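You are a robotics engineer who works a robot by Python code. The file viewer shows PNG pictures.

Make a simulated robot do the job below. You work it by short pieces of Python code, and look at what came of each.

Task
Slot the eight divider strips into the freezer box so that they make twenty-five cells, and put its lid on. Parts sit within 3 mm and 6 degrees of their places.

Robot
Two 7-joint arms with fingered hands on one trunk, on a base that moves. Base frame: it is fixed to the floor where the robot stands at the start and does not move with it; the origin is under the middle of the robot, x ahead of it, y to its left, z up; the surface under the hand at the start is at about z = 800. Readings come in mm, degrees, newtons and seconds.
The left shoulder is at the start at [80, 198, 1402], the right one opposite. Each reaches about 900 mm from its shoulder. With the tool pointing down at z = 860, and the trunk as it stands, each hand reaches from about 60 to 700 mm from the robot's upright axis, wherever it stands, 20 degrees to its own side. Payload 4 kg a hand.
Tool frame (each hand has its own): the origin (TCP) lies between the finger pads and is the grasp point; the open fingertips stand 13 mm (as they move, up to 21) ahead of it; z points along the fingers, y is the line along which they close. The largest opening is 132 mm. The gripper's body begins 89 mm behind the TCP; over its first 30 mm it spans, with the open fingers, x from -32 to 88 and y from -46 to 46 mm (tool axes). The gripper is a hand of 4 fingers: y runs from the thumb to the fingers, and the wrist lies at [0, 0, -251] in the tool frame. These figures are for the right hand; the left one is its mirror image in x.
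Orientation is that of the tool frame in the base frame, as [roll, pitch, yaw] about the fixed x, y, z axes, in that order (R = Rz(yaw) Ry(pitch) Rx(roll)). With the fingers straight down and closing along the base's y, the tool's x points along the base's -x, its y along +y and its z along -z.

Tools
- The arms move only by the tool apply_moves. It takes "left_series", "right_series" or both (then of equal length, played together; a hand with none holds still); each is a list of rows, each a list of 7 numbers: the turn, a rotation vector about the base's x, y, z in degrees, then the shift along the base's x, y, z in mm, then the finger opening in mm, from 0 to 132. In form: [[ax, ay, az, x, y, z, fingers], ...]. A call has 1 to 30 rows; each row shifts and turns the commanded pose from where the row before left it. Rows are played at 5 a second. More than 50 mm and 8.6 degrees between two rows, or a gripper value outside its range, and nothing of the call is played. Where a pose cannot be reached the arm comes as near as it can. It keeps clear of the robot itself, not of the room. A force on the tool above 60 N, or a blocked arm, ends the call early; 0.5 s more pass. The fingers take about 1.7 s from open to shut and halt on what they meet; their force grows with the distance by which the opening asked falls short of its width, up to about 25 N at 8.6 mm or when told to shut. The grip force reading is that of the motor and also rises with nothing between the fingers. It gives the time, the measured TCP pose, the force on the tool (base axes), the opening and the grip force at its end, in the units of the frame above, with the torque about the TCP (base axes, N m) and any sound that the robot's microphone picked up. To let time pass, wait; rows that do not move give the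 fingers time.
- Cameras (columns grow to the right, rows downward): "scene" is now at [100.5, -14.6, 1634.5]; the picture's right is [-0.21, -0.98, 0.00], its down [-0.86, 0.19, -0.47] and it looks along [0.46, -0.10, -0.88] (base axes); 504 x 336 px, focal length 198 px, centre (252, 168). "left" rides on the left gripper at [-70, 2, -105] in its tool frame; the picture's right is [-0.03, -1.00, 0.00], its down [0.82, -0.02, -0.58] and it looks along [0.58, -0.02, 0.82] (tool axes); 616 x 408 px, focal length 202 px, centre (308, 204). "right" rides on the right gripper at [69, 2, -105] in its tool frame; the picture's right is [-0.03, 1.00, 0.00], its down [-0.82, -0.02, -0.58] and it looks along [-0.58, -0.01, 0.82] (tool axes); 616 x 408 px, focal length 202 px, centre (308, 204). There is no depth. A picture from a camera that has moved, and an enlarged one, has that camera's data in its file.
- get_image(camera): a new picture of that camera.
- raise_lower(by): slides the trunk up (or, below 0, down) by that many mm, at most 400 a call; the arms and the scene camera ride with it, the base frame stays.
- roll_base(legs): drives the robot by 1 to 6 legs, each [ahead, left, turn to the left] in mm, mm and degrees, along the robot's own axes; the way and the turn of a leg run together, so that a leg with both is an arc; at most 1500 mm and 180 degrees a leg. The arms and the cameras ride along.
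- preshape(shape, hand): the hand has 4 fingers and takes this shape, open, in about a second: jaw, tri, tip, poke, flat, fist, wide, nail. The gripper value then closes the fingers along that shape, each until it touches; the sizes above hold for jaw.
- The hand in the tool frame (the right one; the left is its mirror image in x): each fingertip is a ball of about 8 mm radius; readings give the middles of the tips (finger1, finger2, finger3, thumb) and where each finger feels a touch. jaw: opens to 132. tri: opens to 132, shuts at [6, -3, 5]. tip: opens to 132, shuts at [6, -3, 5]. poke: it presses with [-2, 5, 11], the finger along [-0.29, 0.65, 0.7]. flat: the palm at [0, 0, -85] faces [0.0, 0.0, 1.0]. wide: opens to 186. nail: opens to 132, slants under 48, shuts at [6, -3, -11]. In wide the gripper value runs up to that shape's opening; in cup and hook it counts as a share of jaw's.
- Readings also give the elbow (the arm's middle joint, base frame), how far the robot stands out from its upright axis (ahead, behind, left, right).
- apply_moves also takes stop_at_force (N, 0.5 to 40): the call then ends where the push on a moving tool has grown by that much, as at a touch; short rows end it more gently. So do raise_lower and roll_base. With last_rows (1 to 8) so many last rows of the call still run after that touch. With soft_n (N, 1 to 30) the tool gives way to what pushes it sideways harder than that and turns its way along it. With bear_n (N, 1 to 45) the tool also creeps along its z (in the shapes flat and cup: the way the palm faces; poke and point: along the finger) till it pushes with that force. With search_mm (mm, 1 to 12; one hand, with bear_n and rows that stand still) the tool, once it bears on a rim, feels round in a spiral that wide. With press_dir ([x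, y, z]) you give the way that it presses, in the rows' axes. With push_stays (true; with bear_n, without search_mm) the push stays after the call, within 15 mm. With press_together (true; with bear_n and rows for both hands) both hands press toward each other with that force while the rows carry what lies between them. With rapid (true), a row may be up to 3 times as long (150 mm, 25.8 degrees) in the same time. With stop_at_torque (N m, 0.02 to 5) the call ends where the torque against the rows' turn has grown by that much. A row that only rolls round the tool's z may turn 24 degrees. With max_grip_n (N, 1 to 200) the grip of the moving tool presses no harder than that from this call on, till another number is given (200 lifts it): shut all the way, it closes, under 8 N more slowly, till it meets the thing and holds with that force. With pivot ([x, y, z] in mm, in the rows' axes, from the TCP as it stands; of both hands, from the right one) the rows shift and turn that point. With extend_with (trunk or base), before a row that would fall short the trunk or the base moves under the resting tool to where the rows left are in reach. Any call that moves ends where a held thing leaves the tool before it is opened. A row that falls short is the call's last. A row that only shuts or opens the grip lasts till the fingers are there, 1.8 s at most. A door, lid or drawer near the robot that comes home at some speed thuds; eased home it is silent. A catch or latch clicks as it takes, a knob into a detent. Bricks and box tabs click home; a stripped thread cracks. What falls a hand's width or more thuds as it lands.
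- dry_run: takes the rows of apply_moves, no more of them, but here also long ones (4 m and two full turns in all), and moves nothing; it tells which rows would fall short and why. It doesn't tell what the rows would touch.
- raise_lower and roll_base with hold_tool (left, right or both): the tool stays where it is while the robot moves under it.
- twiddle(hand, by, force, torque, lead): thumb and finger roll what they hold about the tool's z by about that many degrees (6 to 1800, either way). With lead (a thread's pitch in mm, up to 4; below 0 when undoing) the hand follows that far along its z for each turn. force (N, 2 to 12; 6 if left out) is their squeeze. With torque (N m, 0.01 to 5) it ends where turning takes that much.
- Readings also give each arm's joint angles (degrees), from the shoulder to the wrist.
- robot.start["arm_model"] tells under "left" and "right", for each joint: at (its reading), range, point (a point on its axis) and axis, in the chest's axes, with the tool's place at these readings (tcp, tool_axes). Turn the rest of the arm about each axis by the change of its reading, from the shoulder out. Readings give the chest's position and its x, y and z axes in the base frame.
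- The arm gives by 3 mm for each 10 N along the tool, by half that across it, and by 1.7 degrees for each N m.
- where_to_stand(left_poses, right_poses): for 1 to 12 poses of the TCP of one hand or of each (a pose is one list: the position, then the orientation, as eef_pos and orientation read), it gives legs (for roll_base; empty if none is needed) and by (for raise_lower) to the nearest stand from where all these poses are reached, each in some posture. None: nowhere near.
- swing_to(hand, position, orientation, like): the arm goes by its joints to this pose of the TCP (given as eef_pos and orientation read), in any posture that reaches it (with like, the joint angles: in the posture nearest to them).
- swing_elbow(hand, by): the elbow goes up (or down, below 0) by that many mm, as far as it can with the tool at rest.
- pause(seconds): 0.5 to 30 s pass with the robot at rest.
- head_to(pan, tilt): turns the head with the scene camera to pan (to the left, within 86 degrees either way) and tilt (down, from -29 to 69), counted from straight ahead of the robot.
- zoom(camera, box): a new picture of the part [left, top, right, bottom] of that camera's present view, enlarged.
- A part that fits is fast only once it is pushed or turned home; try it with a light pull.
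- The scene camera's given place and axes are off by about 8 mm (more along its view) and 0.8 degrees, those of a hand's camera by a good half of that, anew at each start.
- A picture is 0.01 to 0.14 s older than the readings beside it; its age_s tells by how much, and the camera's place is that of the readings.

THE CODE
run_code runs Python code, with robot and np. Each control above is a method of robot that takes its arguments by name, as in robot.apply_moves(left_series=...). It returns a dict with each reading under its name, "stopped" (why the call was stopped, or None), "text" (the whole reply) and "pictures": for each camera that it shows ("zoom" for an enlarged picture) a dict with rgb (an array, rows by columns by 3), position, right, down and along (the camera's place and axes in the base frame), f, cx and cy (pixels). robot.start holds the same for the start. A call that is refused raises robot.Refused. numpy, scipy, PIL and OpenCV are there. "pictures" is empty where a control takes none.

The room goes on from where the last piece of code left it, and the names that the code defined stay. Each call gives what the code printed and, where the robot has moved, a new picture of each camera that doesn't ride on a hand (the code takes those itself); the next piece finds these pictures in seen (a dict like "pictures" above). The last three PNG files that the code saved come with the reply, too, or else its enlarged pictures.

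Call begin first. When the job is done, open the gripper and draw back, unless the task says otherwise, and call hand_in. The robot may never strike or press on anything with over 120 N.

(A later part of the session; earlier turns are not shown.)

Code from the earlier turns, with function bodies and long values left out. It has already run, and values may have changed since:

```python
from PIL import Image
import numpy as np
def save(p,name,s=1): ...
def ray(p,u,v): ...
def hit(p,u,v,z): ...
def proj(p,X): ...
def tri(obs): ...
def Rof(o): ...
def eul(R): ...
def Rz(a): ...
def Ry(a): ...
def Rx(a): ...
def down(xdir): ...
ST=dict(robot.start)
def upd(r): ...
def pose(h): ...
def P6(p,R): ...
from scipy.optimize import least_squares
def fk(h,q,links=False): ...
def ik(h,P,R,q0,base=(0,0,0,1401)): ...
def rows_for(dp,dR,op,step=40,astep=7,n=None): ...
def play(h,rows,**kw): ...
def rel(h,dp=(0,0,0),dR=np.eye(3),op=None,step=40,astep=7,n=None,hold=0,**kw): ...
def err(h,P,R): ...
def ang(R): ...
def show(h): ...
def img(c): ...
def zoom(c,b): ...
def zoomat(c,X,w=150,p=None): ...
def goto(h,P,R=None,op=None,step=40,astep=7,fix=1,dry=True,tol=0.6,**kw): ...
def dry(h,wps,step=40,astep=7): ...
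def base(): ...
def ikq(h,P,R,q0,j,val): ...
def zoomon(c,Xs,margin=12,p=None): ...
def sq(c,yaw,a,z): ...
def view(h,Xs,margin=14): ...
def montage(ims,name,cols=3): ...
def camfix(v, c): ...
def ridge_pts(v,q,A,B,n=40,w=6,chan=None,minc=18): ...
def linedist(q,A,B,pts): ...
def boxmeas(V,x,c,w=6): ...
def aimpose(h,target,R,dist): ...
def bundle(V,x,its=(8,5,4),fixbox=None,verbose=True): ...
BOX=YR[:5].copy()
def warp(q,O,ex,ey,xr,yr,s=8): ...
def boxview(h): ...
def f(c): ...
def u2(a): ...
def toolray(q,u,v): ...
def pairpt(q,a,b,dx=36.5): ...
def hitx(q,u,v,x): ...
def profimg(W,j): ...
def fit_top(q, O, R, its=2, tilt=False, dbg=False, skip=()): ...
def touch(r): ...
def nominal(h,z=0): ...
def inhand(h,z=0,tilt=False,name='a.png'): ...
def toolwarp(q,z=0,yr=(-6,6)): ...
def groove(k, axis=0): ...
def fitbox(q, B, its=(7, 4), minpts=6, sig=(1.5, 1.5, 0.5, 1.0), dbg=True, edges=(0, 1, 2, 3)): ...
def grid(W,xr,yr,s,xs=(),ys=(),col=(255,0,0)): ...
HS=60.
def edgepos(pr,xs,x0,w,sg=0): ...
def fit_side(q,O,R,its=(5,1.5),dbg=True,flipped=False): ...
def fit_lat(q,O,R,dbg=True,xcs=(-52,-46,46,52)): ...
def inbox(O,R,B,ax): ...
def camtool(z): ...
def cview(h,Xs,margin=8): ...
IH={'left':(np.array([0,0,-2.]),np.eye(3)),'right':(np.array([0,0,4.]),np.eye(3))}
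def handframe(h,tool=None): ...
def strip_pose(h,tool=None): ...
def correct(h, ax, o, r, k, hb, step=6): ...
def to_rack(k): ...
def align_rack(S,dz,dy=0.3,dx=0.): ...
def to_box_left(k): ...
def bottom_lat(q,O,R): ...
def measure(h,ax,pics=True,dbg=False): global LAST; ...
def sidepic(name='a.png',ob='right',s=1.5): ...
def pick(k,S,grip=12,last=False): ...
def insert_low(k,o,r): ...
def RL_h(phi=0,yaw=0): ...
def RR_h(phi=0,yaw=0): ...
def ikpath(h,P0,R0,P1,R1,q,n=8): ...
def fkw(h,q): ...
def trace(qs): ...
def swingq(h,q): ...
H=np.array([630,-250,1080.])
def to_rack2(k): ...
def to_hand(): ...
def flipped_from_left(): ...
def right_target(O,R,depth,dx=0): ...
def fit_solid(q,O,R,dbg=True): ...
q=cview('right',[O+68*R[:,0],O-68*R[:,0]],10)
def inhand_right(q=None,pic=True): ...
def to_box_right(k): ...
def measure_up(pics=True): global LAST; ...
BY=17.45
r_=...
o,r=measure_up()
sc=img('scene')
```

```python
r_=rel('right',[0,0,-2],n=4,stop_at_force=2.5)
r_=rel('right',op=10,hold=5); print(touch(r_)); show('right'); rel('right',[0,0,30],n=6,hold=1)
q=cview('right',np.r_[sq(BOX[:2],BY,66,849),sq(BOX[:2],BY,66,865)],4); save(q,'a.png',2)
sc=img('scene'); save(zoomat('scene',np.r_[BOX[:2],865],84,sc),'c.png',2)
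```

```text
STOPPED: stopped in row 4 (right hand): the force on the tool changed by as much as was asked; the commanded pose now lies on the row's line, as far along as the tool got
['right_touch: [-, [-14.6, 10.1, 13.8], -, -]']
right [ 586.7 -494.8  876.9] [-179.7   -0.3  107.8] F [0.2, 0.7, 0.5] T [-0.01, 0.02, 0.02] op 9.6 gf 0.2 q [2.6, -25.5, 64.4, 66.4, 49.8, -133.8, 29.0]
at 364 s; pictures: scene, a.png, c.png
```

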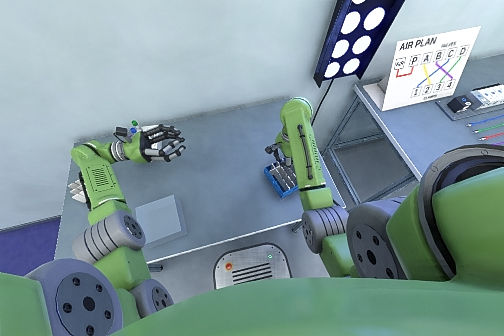

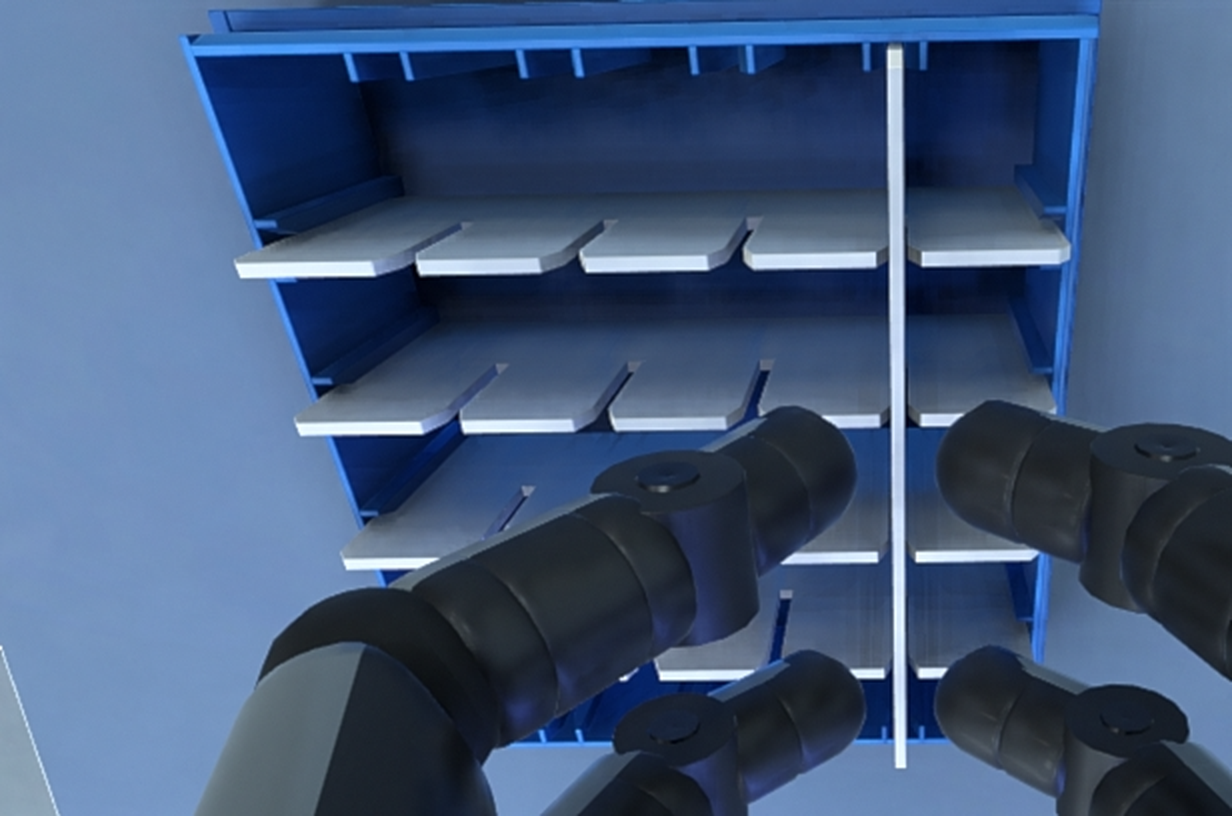

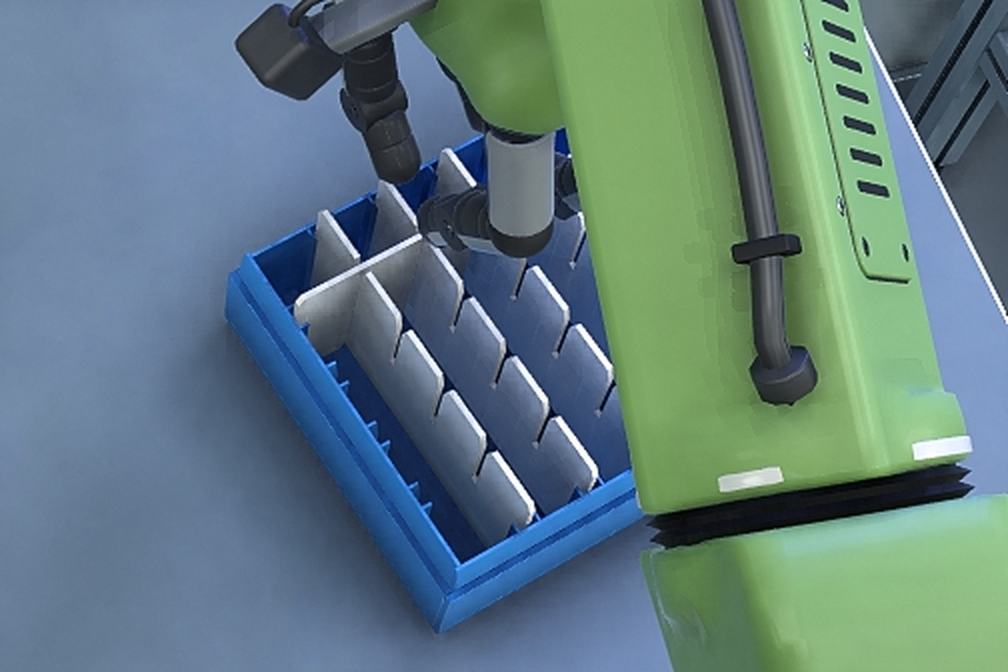

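```python
def right_wait():
    P,_=pose('right'); goto('right',[P[0],P[1],950],fix=0)
    goto('right',[600,-490,975],down(107),fix=0)
    goto('right',[625,-440,1030],Rx(45)@down(100),fix=0,op=24)
    goto('right',H+[0,-130,0],RR_h(),fix=0)
def left_back(k):
    goto('left',[630,-60,1060],Rx(-45)@down(90),fix=0,op=8.5)
    goto('left',[630,100,1010],down(100),fix=0)
    return to_rack2(k)
S=left_back(5); right_wait(); print(pick(5,S))
```

```text
res [ 0.07  0.05  0.03 -0.07 -0.16  0.07 -0.08  0.03  0.  ] [-0.01 -0.    0.01  0.02 -0.02]
 strip [649.64 263.27 865.36] 115.07702816536421 in tool [-1.21 -0.43 23.05] ang 0.4364706878148768
res [ 0.09  0.2   0.06 -0.16 -0.14 -0.04 -0.05  0.05  0.  ] [-0.01 -0.    0.01  0.02 -0.02]
 strip [651.   262.78 864.43] 115.0627042204859 in tool [ 0.24  0.6  17.17] ang 0.26456741996377553
left [650.1 262.  873.9] [-179.9   -0.1  114.8] F [-0.7, -1.0, -0.5] T [0.02, 0.03, 0.01] op 8.0 gf 0.0 q [39.2, 26.5, 36.4, 31.8, 38.7, -116.2, 24.5]
STOPPED: stopped in row 22 (left hand): the force on the tool changed by as much as was asked; the commanded pose now lies on the row's line, as far along as the tool got
['left_touch: [-, [17.3, 30.0, -0.1], -, -]']
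left [650.8 263.4 866.4] [180.   -0.1 114.8] F [0.1, -0.4, 0.1] T [-0.01, 0.0, 0.02] op 8.0 gf 0.1 q [39.2, 27.0, 35.0, 31.6, 37.8, -114.5, 23.6]
res [-0.04  0.18  0.02 -0.09 -0.02 -0.05  0.04  0.01  0.  ] [0. 0. 0. 0. 0.]
 before grip [-0.37  0.91  0.31]
left [650.7 263.4 866. ] [-179.9   -0.1  114.8] F [-0.3, -0.2, 0.2] T [0.0, 0.04, -0.03] op 0.0 gf 12.0 q [39.2, 27.0, 34.9, 31.6, 37.8, -114.5, 23.5]
['left_touch: [[-18.0, 0.8, 4.1], [18.3, 0.8, 5.5], [17.9, -0.3, 4.5], [-17.9, -0.7, 4.4]]']
left [649.3 263.9 946.3] [180.   -0.1 114.8] F [0.0, -0.6, -0.5] T [-0.01, 0.01, -0.03] op 0.0 gf 12.0 q [39.3, 24.9, 48.7, 29.2, 46.1, -128.7, 31.8]
['left_touch: [[-18.3, 2.0, 4.4], [17.7, 1.3, 5.4], [17.6, -0.9, 5.4], [-18.8, 0.1, 5.3]]']
True
at 389 s; pictures: scene, a.png, b.png
```

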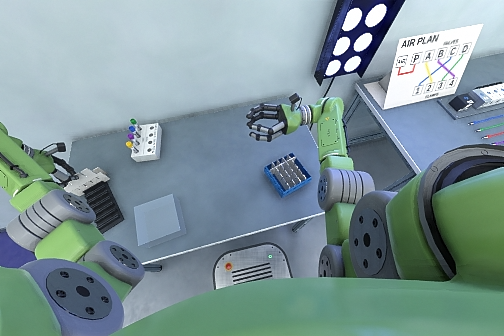

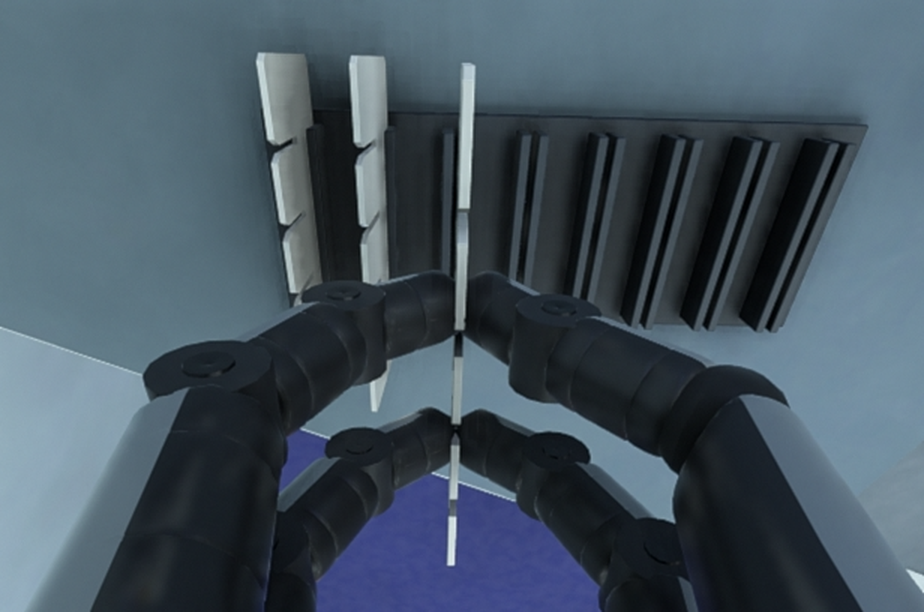

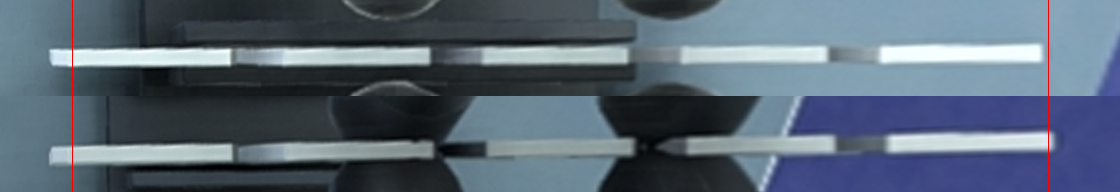

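```python
def fit_solid3(q,O,R):
    for it in range(2):
        O,R,xf,c,Wd=fit_solid(q,O,R,dbg=False)
        W=warp(q,O,R[:,0],R[:,1],(-75,75),(-8,8),8); pr=W.astype(float)[60:68,:,0].mean(0); xs=np.arange(len(pr))/8-75+1/16
        xb,eb=edgepos(pr,xs,-64.5,4,1); xn,en=edgepos(pr,xs,xb+4,2.8,-1)
        pts=np.array([[-61.25,0],[61.25,0]]); ob=np.array([xn,xf])
        p=least_squares(lambda p:c[0]+(pts[:,0]+p[0]-c[0])*c[2]/(c[2]-p[1])-ob,[0,0]).x
        O=O+R@np.array([p[0],0,p[1]])
    print('  edges',xb,xn,xf,round(eb,1),round(en,1)); return O,R,Wd
def approach():
    O,R=flipped_from_left(); P,Rt=right_target(O,R,-22,2); goto('right',P,Rt,fix=0,step=20)
    q=cview('right',[O+68*R[:,0],O-68*R[:,0],O-66*R[:,0]-60*R[:,2]],10); save(q,'c.png',1.5)
    O1,R1,Wd0=fit_solid3(q,O,R); d=R.T@(O1-O); print(' vs predicted',d,eul(R.T@R1))
    if np.abs(d).max()>5: Image.fromarray(Wd0).save('b.png'); return False
    P,Rt=right_target(O1,R1,3,2.5); Pc,Rc=q['tool']
    r=rel('right',P-Pc,Rt@Rc.T,n=14,op=16,stop_at_force=3,hold=1); show('right')
    q=cview('right',[O+68*R[:,0],O-68*R[:,0]],10); O2,R2,Wd=fit_solid3(q,O1,R1); Ph,Rh=handframe('right',q['tool']); t=Rh.T@(O2-Ph); print(' at fingers',t,eul(Rh.T@R2))
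    save(q,'a.png',1.5); Image.fromarray(np.vstack([Wd0,Wd])).save('b.png')
    if abs(t[1])>.6: rel('right',Rh[:,1]*t[1],n=1,hold=2)
    IH['right']=(np.array([t[0],0,t[2]+1.5]),np.eye(3))
    return (not r['stopped']) and t[2]>0
def take():
    r=rel('right',op=0,hold=4,max_grip_n=12); show('right'); print(touch(r))
    assert ST['right_finger_force']>8 and 'right_touch' in r['text']
    r=rel('left',op=14,hold=3); rel('left',[0,40,0],n=6); rel('left',[0,60,0],n=3,hold=1)
    inhand_right()
IH['left']=(np.array([-0.8,-0.4,0.8]),Rz(0.8))
to_hand(); ok=approach(); print(ok)
```

```text
Traceback (most recent call last):
  File "code70", line 29, in <module>
    to_hand(); ok=approach(); print(ok)
    ~~~~~~~^^
  File "code61", line 8, in to_hand
    goto('left',[630,-80,1060],Rx(-45)@down(90),fix=0,step=30,astep=6)
    ~~~~^^^^^^^^^^^^^^^^^^^^^^^^^^^^^^^^^^^^^^^^^^^^^^^^^^^^^^^^^^^^^^
  File "code10", line 9, in goto
    raise RuntimeError('dry run: '+t['text'])
RuntimeError: dry run: left hand would fall short: row 5, 7 (row 5: joint 3, 6 at its end (1 is at the shoulder); short by 12.0 mm and 3.0 degrees; another posture of the arm reaches the last pose; with extend_with the robot looks for a place from which the rows are in reach)
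left fingertips at the last pose, as now bent (base frame): [[635.0, -96.0, 1069.0], [635.0, -71.0, 1044.0], [623.0, -71.0, 1044.0], [622.0, -96.0, 1069.0]]
at 392 s; pictures: scene
```

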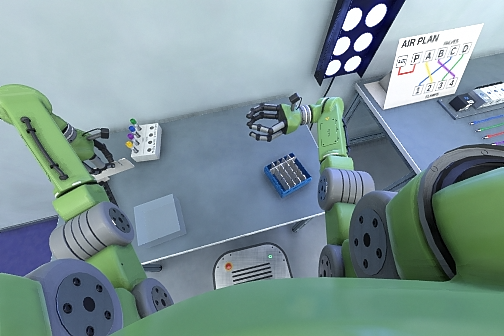

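```python
print(base()); show('left')
def to_hand(start=True):
    if start:
        P,_=pose('left'); goto('left',[P[0],P[1]-20,990],down(110),fix=0)
        goto('left',[630,100,995],down(100),fix=0)
    goto('left',[630,-80,1015],Rx(-45)@down(90),fix=0,step=30,astep=6)
    goto('left',H,RL_h(),fix=1,step=30,astep=6)
to_hand(False); ok=approach(); print(ok)
```

```text
(145.0, -280.2, 0.2, 1332.0)
left [ 632.1  100.2 1011.1] [-179.7   -0.3  100.1] F [-0.6, -0.5, 0.9] T [-0.02, -0.02, -0.02] op 0.0 gf 11.6 q [24.1, -7.1, 89.2, 31.0, 60.8, -149.2, 47.0]
  edges -64.8125 -61.3125 61.3125 24.7 11.3
 vs predicted [ 1.4  -0.61 -2.55] [0.   0.   0.37]
right [ 631.1 -302.3 1083.6] [-59.1 -89.3 -30.8] F [-0.1, -0.3, 0.2] T [-0.02, -0.01, -0.02] op 15.9 gf 0.0 q [10.3, -19.7, 86.9, 19.5, 133.8, -125.5, 41.2]
  edges -65.5625 -61.3125 61.3125 33.8 9.9
 at fingers [3.2  0.26 3.75] [ 0.21 -0.3  -0.06]
True
at 403 s; pictures: scene, c.png, a.png, b.png
```

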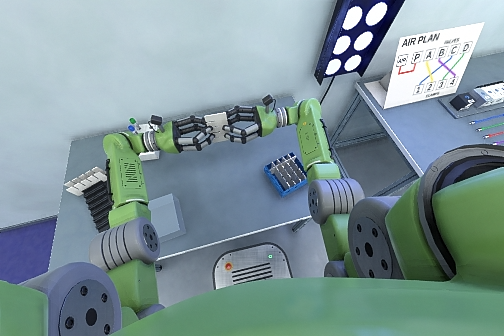

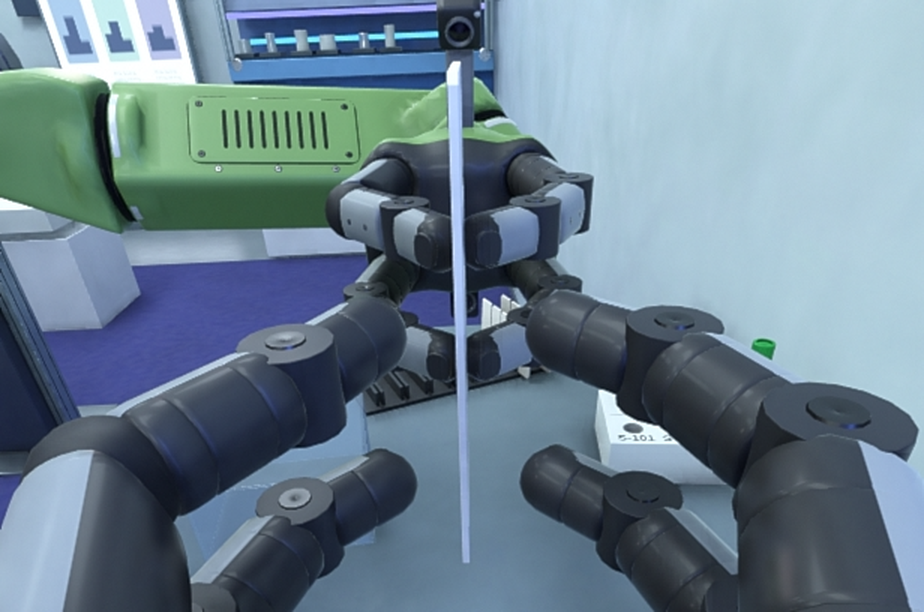

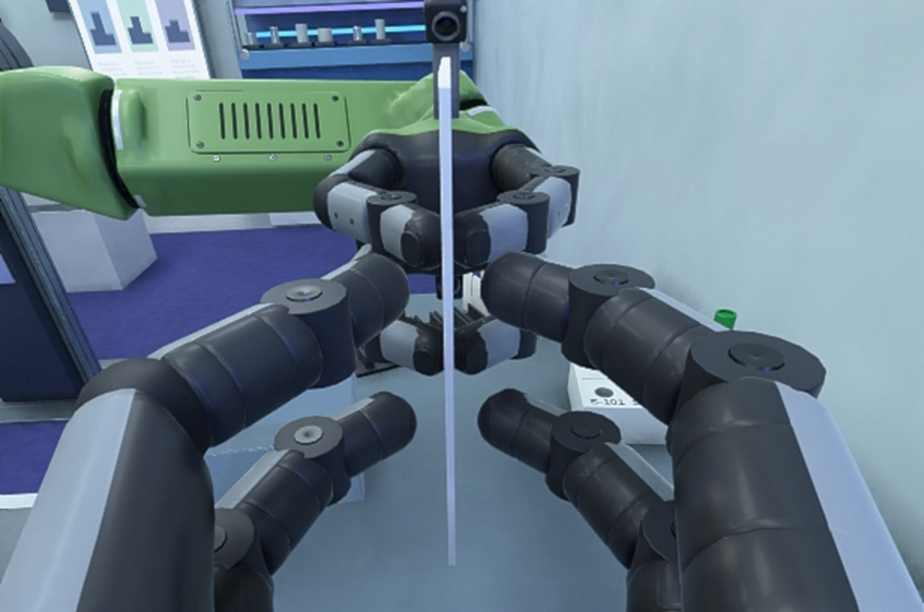

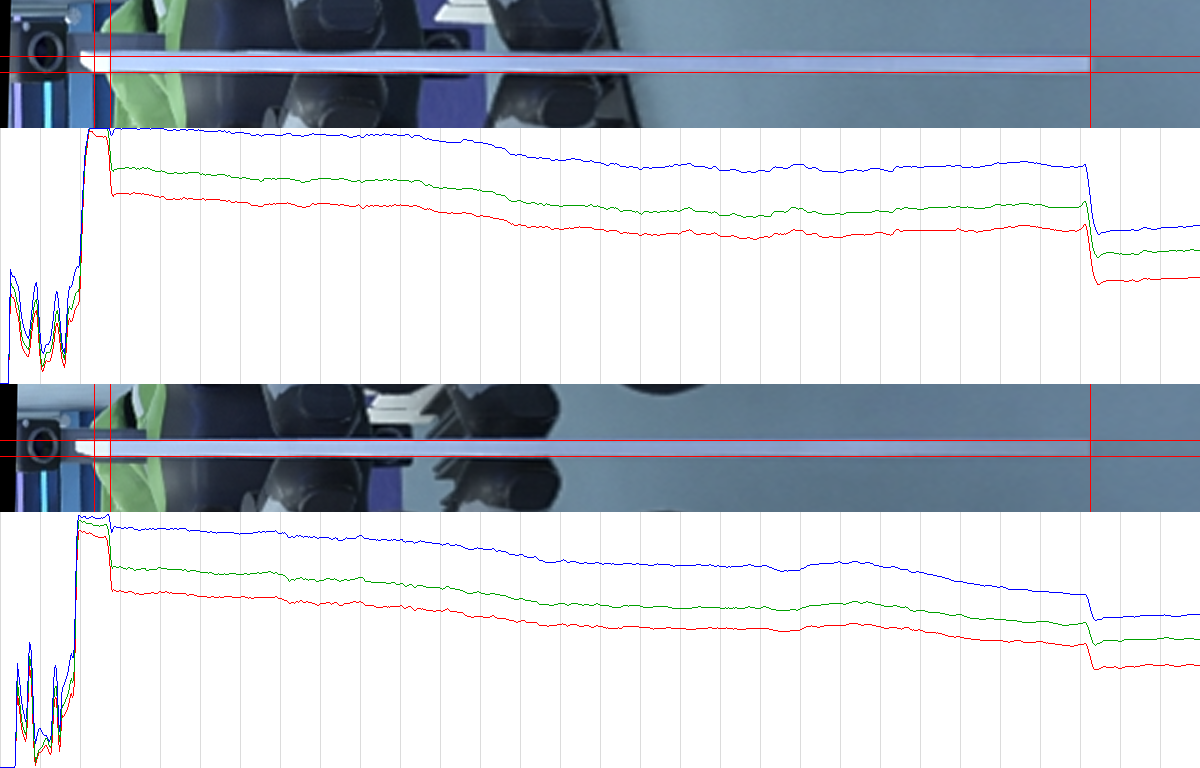

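```python
take()
to_box_right(12.5); o,r=measure_up(); correct('right',-90,o,r,12.5,19); o,r=measure_up(); correct('right',-90,o,r,12.5,17.5); o,r=measure_up(); show('right')
```

```text
right [ 631.1 -302.1 1083.7] [-51.2 -89.5 -38.5] F [-0.1, 1.1, 0.7] T [0.01, -0.06, 0.03] op 0.1 gf 12.0 q [10.3, -19.7, 86.9, 19.5, 133.8, -125.4, 41.1]
['left_touch: [[-18.8, 2.3, 4.1], [18.1, 0.7, 4.5], [18.8, -1.2, 4.9], [-18.5, -0.5, 5.3]]', 'right_touch: [[18.3, 2.2, 5.7], [-17.6, 1.2, 5.0], [-17.6, -0.9, 3.9], [17.9, 0.1, 5.5]]']
 in right hand [ 3.2  -0.19  4.57] [ 0.   -0.63 -0.92] edges [-61.31  61.19 -65.31] 36.9 10.1
 box right [ 552.07 -507.81   17.57   64.52  850.17] [(0, 60, -0.0), (1, 36, 0.06), (2, 34, 0.06), (3, 31, 0.09)]
 solid: lat res [0. 0. 0. 0. 0.] far 61.44 22.7 cam [-68.9   -0.74 103.21]
 lat shift [0.   0.12 0.  ] [0.   0.   0.15]
 top [ 3.95 12.17 83.83] bottom [ 4.57 12.37 23.83] rpy [ 0.21 -0.58 -1.  ]
 box right [ 552.11 -507.75   17.58   64.52  849.67] [(0, 59, -0.02), (1, 33, 0.04), (2, 11, -0.08), (3, 32, 0.05)]
 solid: lat res [-0.01 -0.01  0.02  0.06 -0.06] far 61.44 20.0 cam [-68.9   -0.71 103.21]
 lat shift [ 0.    0.14 -0.  ] [0.  0.  0.2]
 top [-0.72 13.28 79.26] bottom [-0.34 12.85 19.26] rpy [-0.4  -0.37 -0.17]
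 box right [ 551.6  -509.11   17.45   64.52  848.73] [(0, 56, -0.04), (1, 32, 0.03), (2, 8, -0.07), (3, 31, 0.02)]
 solid: lat res [-0.01 -0.02  0.06 -0.   -0.02] far 61.31 18.9 cam [-68.9   -0.77 103.21]
 lat shift [ 0.    0.12 -0.  ] [0.   0.   0.13]
 top [-0.15 11.66 78.53] bottom [-0.17 11.97 18.53] rpy [0.3  0.01 0.18]
right [ 561.4 -500.5  923.6] [179.7  -0.7 108.7] F [0.5, -0.3, 0.5] T [0.0, 0.03, 0.02] op 0.1 gf 12.1 q [4.4, -35.2, 77.3, 69.9, 59.5, -146.2, 35.8]
at 417 s; pictures: scene, c.png, a.png, b.png
```

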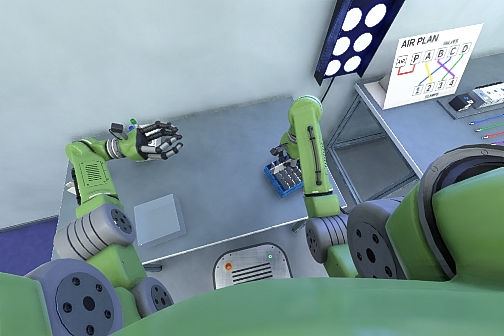

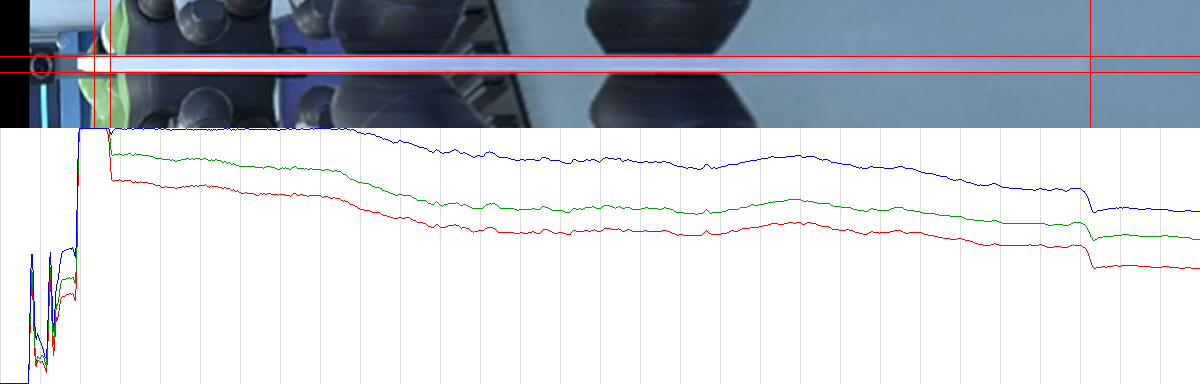

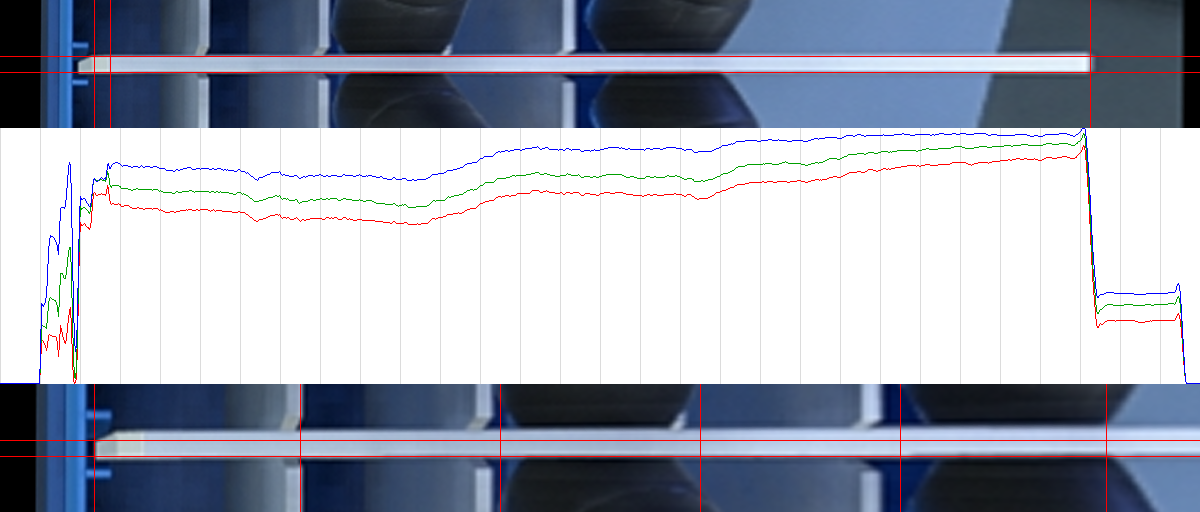

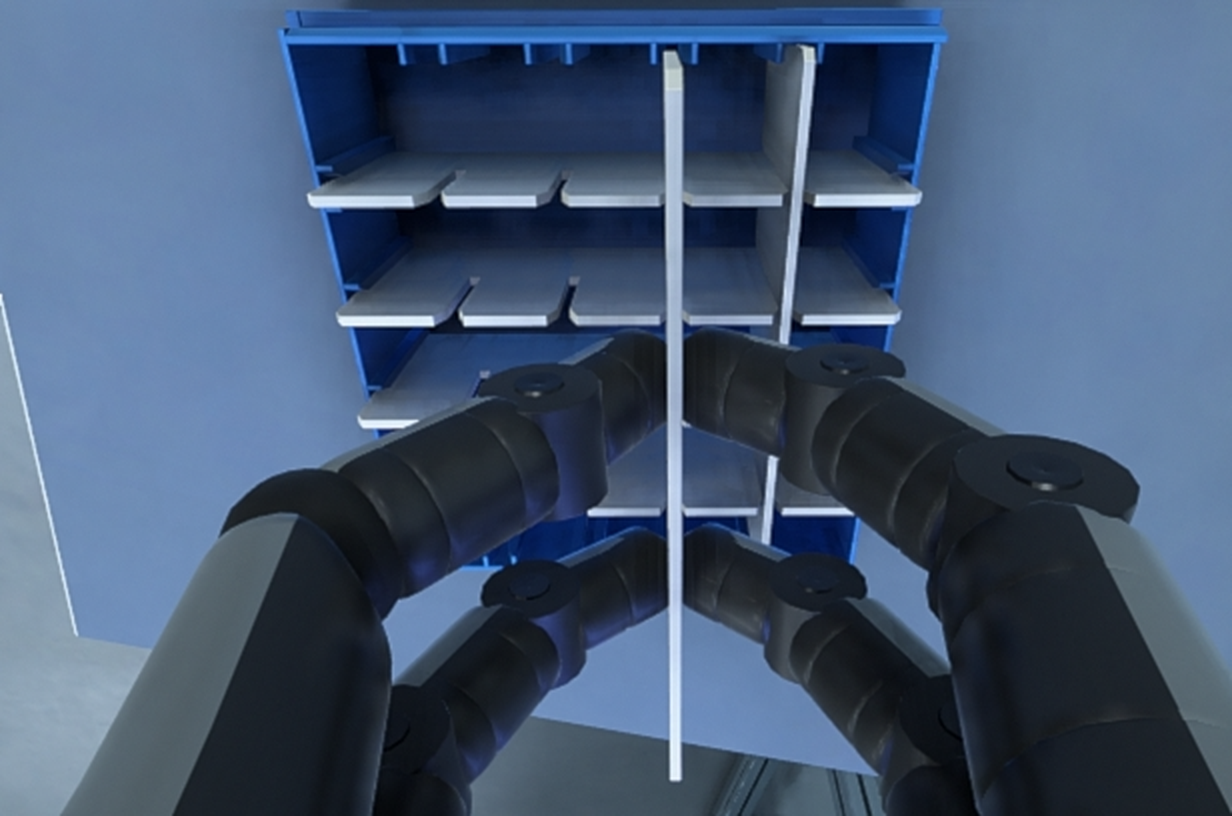

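```python
def insert_up(k,o,r):
    correct('right',-90,o,r,k,17)
    r_=rel('right',[0,0,-22],n=28,stop_at_force=3); show('right')
    if r_['stopped']: measure_up(); return False
    r_=rel('right',[0,0,-21],n=21,stop_at_force=3); show('right'); print(touch(r_))
    o,r=measure_up()
    if o[2]>42: return False
    r_=rel('right',op=10,hold=5); print(touch(r_)); rel('right',[0,0,30],n=6,hold=1)
    q=cview('right',np.r_[sq(BOX[:2],BY,66,849),sq(BOX[:2],BY,66,865)],4); save(q,'a.png',1.5)
    sc=img('scene'); save(zoomat('scene',np.r_[BOX[:2],865],84,sc),'c.png',2)
    return True
print(insert_up(12.5,o,r))
```

```text
right [ 562.3 -501.1  898.9] [179.7  -0.7 108.7] F [-0.6, -0.4, -1.0] T [0.04, -0.01, -0.03] op 0.1 gf 11.9 q [4.4, -33.5, 72.0, 71.2, 55.7, -141.3, 32.1]
right [ 562.6 -500.5  878.8] [179.8  -0.7 108.6] F [0.2, 0.3, 0.5] T [0.01, 0.02, -0.01] op 0.1 gf 11.6 q [4.4, -32.1, 67.6, 71.9, 52.5, -136.9, 28.8]
['right_touch: [[18.0, 1.8, 4.6], [-18.1, 0.4, 4.9], [-17.7, -0.8, 4.0], [18.2, 0.2, 4.4]]']
 box right [ 551.82 -508.65   17.67   64.52  848.58] [(0, 39, -0.03), (1, 28, -0.11), (2, 23, 0.23), (3, 25, -0.12)]
 solid: lat res [0. 0. 0. 0. 0.] far 61.19 15.5 cam [-68.9   -0.52 103.21]
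 lat shift [-0.    0.14  0.  ] [0.   0.   0.35]
 top [ 0.01 12.22 34.42] bottom [  0.04  12.44 -25.58] rpy [ 0.2  -0.03  0.05]
[]
True
at 432 s; pictures: scene, b.png, a.png, c.png
```

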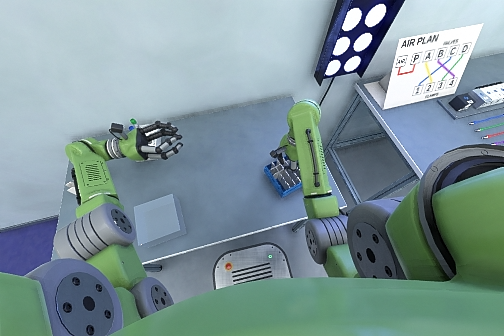

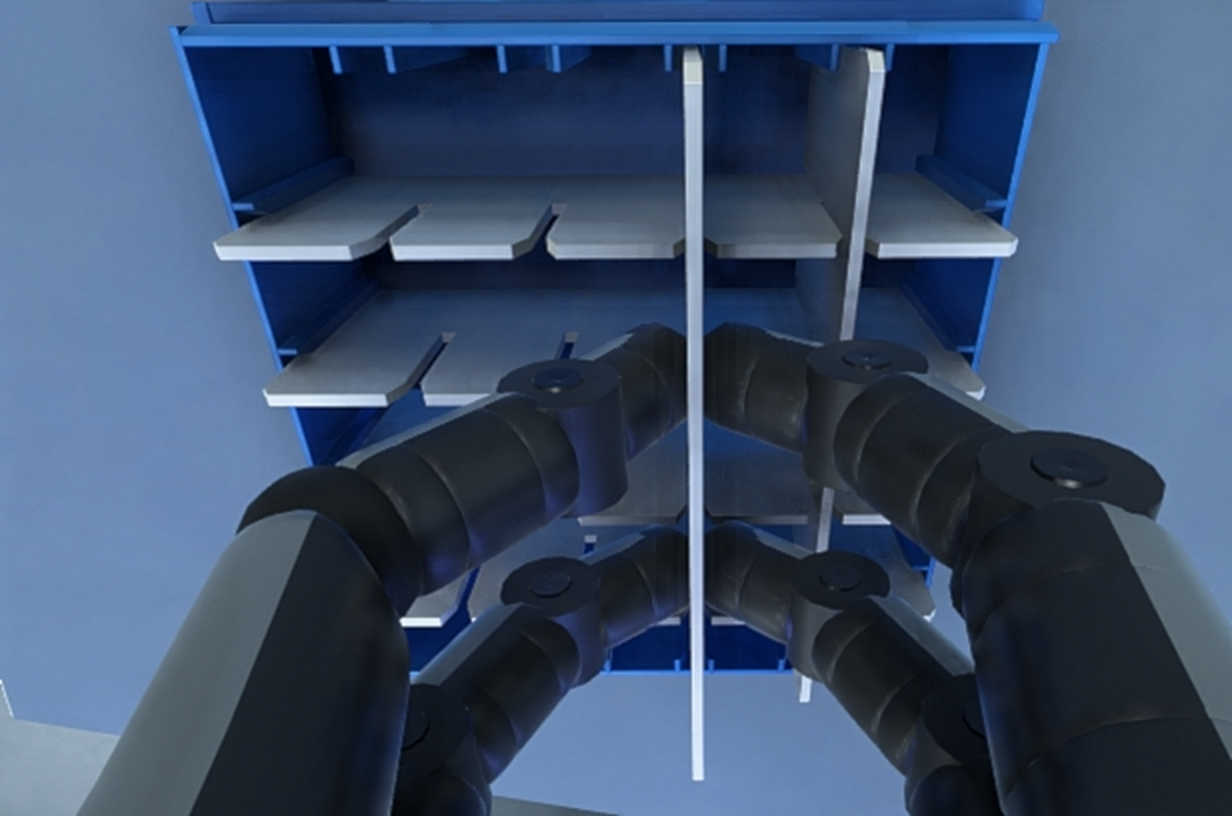

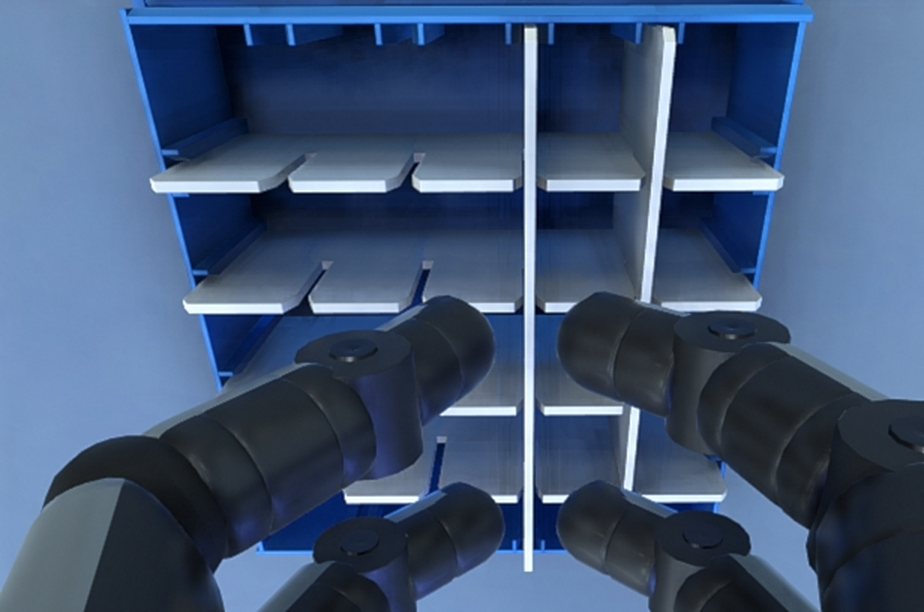

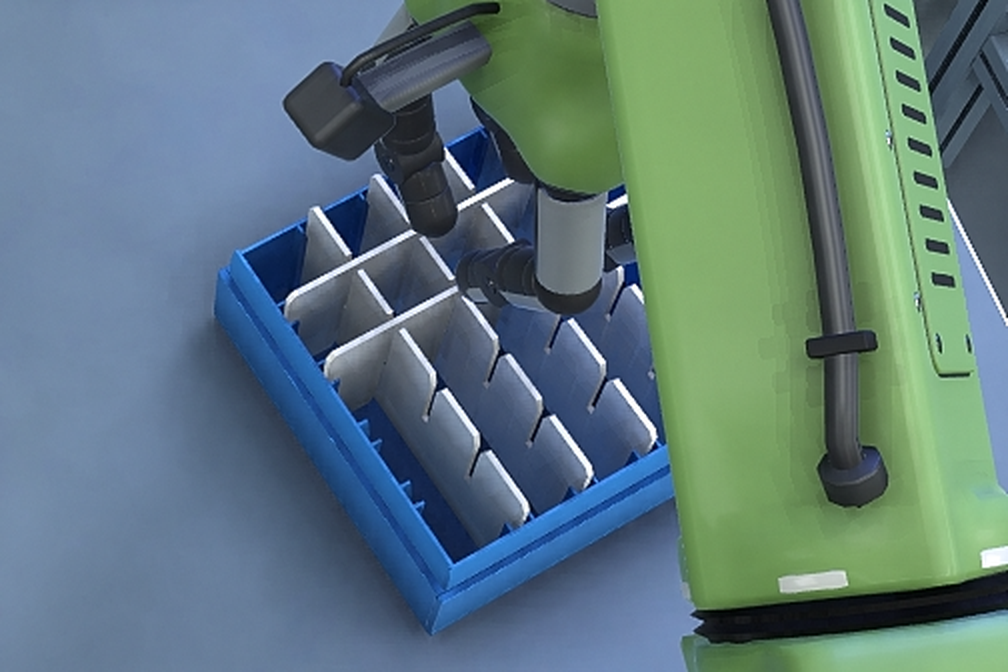

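```python
def left_back(k):
    goto('left',[630,-60,1015],Rx(-45)@down(90),fix=0,op=8.5)
    goto('left',[630,100,995],down(100),fix=0)
    return to_rack2(k)
S=left_back(6); right_wait(); ok=pick(6,S); print(ok,base())
```

```text
res [ 0.05  0.06  0.08 -0.11 -0.09  0.05 -0.19  0.08  0.  ] [0. 0. 0. 0. 0.]
 strip [677.07 277.13 864.77] 115.10567605512183 in tool [ 3.71 -1.29 22.1 ] ang 0.07364210873068658
res [-0.04  0.06  0.15 -0.2  -0.02 -0.05  0.05  0.02  0.  ] [-0.   -0.01 -0.01  0.04 -0.03]
 strip [678.02 275.9  865.89] 115.14864788975652 in tool [-0.48  0.71 18.27] ang 0.4207722718060055
left [679.8 276.3 873.8] [-179.7    0.   115. ] F [0.0, -0.4, -0.2] T [0.01, 0.0, 0.01] op 8.0 gf 0.1 q [38.4, 39.2, 27.4, 22.4, 34.7, -108.1, 21.3]
STOPPED: stopped in row 24 (left hand): the force on the tool changed by as much as was asked; the commanded pose now lies on the row's line, as far along as the tool got
['left_touch: [[-17.6, 30.3, 0.6], [17.8, 29.7, 0.7], -, -]']
left [677.9 275.8 867.4] [-179.8    0.   115. ] F [-1.2, 0.0, 0.3] T [0.01, -0.02, -0.02] op 8.0 gf 0.1 q [38.5, 39.6, 25.8, 22.2, 33.9, -106.4, 20.4]
res [ 0.05  0.19  0.08 -0.23 -0.08 -0.07 -0.06  0.08  0.  ] [-0.01 -0.    0.01  0.02 -0.02]
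 before grip [0.5  0.42 0.7 ]
left [677.6 276.  864.9] [-179.7    0.   115. ] F [0.8, -0.5, 0.0] T [-0.02, 0.01, -0.05] op 0.2 gf 11.8 q [38.5, 39.8, 25.7, 22.2, 33.8, -106.4, 20.4]
['left_touch: [[-17.5, 1.1, 4.4], [17.7, 1.1, 3.9], [17.6, -1.8, 4.4], [-17.8, -1.6, 5.0]]']
left [676.8 276.3 947.1] [-179.8   -0.1  115. ] F [-0.3, 0.0, 0.2] T [0.0, 0.03, 0.01] op 0.2 gf 12.1 q [38.5, 35.8, 41.3, 20.5, 41.4, -120.8, 28.0]
['left_touch: [[-17.3, 0.9, 5.2], [18.4, 0.7, 4.1], [18.2, -1.2, 3.6], [-18.2, -0.9, 5.3]]']
True (145.0, -279.8, 0.2, 1334.3)
at 459 s; pictures: scene, a.png, b.png
```

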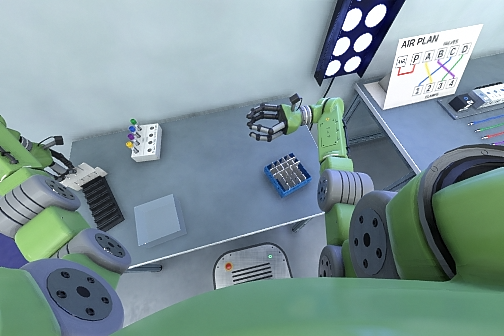

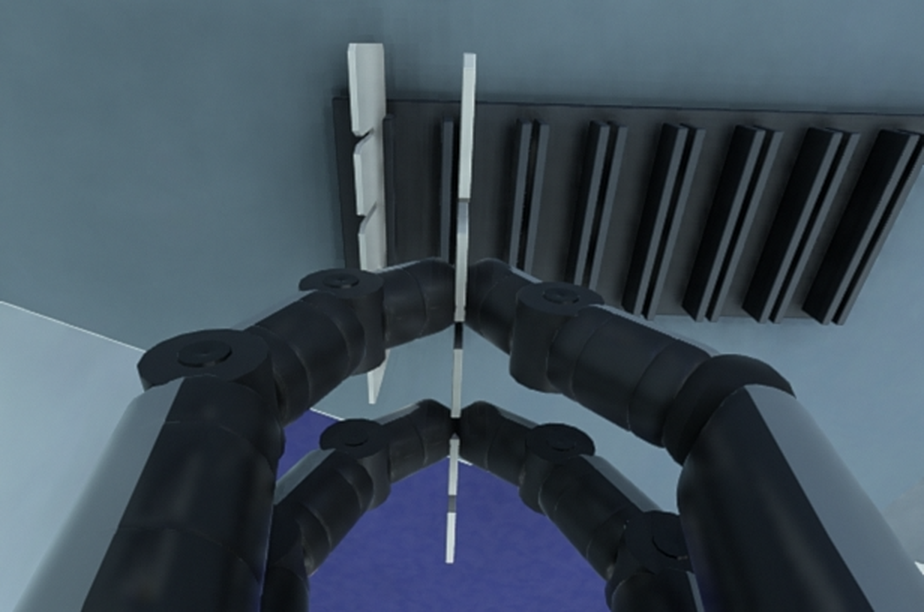

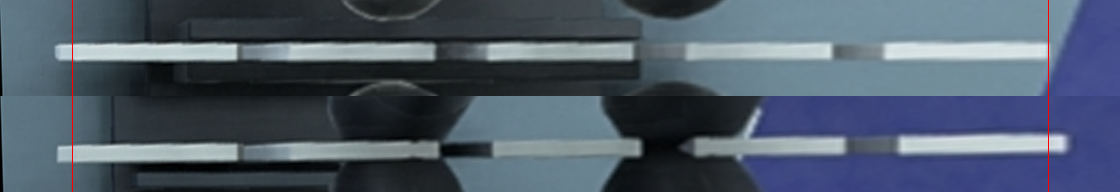

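```python
IH['left']=(np.array([0.3,-0.4,1.3]),Rz(0.5))
to_hand(); ok=approach(); print(ok)
if ok:
    take()
    upd(robot.roll_base(legs=[[-50,0,0]])); upd(robot.raise_lower(by=30)); print(base())
    to_box_right(-12.5); o,r=measure_up(); show('right')
```

```text
edges -65.3125 -61.1875 61.3125 11.2 9.4
 vs predicted [ 2.43 -1.42 -2.53] [-0.    0.   -0.12]
right [ 628.9 -303.4 1080.4] [-71.  -89.8 -18.6] F [0.7, 0.3, 0.1] T [-0.02, 0.01, 0.0] op 15.7 gf 0.0 q [10.6, -20.4, 86.5, 22.2, 134.2, -126.0, 42.8]
  edges -65.9375 -61.3125 61.3125 38.1 9.0
 at fingers [2.55 0.53 3.96] [ 0.09  0.14 -0.32]
True
right [ 629.2 -303.2 1080.3] [-80.3 -89.9  -9.5] F [1.4, 2.2, -1.4] T [-0.02, -0.01, 0.01] op 0.1 gf 12.1 q [10.5, -20.4, 86.5, 22.2, 134.1, -125.9, 42.8]
['left_touch: [[-17.9, 0.9, 2.9], [17.6, 1.4, 4.6], [18.0, -1.5, 4.7], [-18.3, -0.9, 5.0]]', 'right_touch: [[17.9, 1.2, 5.1], [-17.9, 1.0, 4.9], [-18.0, -1.1, 5.3], [18.6, -1.0, 3.0]]']
 in right hand [ 3.05 -0.84  3.43] [-0.   -0.71  0.35] edges [-61.19  61.31 -65.06] 16.3 9.6
(96.5, -279.4, -0.1, 1354.6)
 box right [ 551.92 -506.87   17.6    64.52  849.08] [(0, 55, -0.1), (1, 33, 0.01), (2, 41, 0.15), (3, 36, 0.0)]
 solid: lat res [ 0.08 -0.04 -0.05 -0.05  0.07] far 61.94 24.8 cam [-68.57   1.39 104.45]
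 lat shift [-0.    0.22 -0.  ] [0.   0.   0.18]
 top [  3.92 -12.98  84.83] bottom [  4.74 -12.95  24.84] rpy [ 0.02 -0.79  0.3 ]
right [ 541.4 -512.8  930.5] [179.8   0.1 107.6] F [1.0, 0.0, -0.5] T [-0.01, 0.01, -0.03] op 0.0 gf 12.0 q [5.4, -29.2, 76.6, 61.7, 53.7, -139.7, 30.7]
at 488 s; pictures: scene, c.png, a.png, b.png
```

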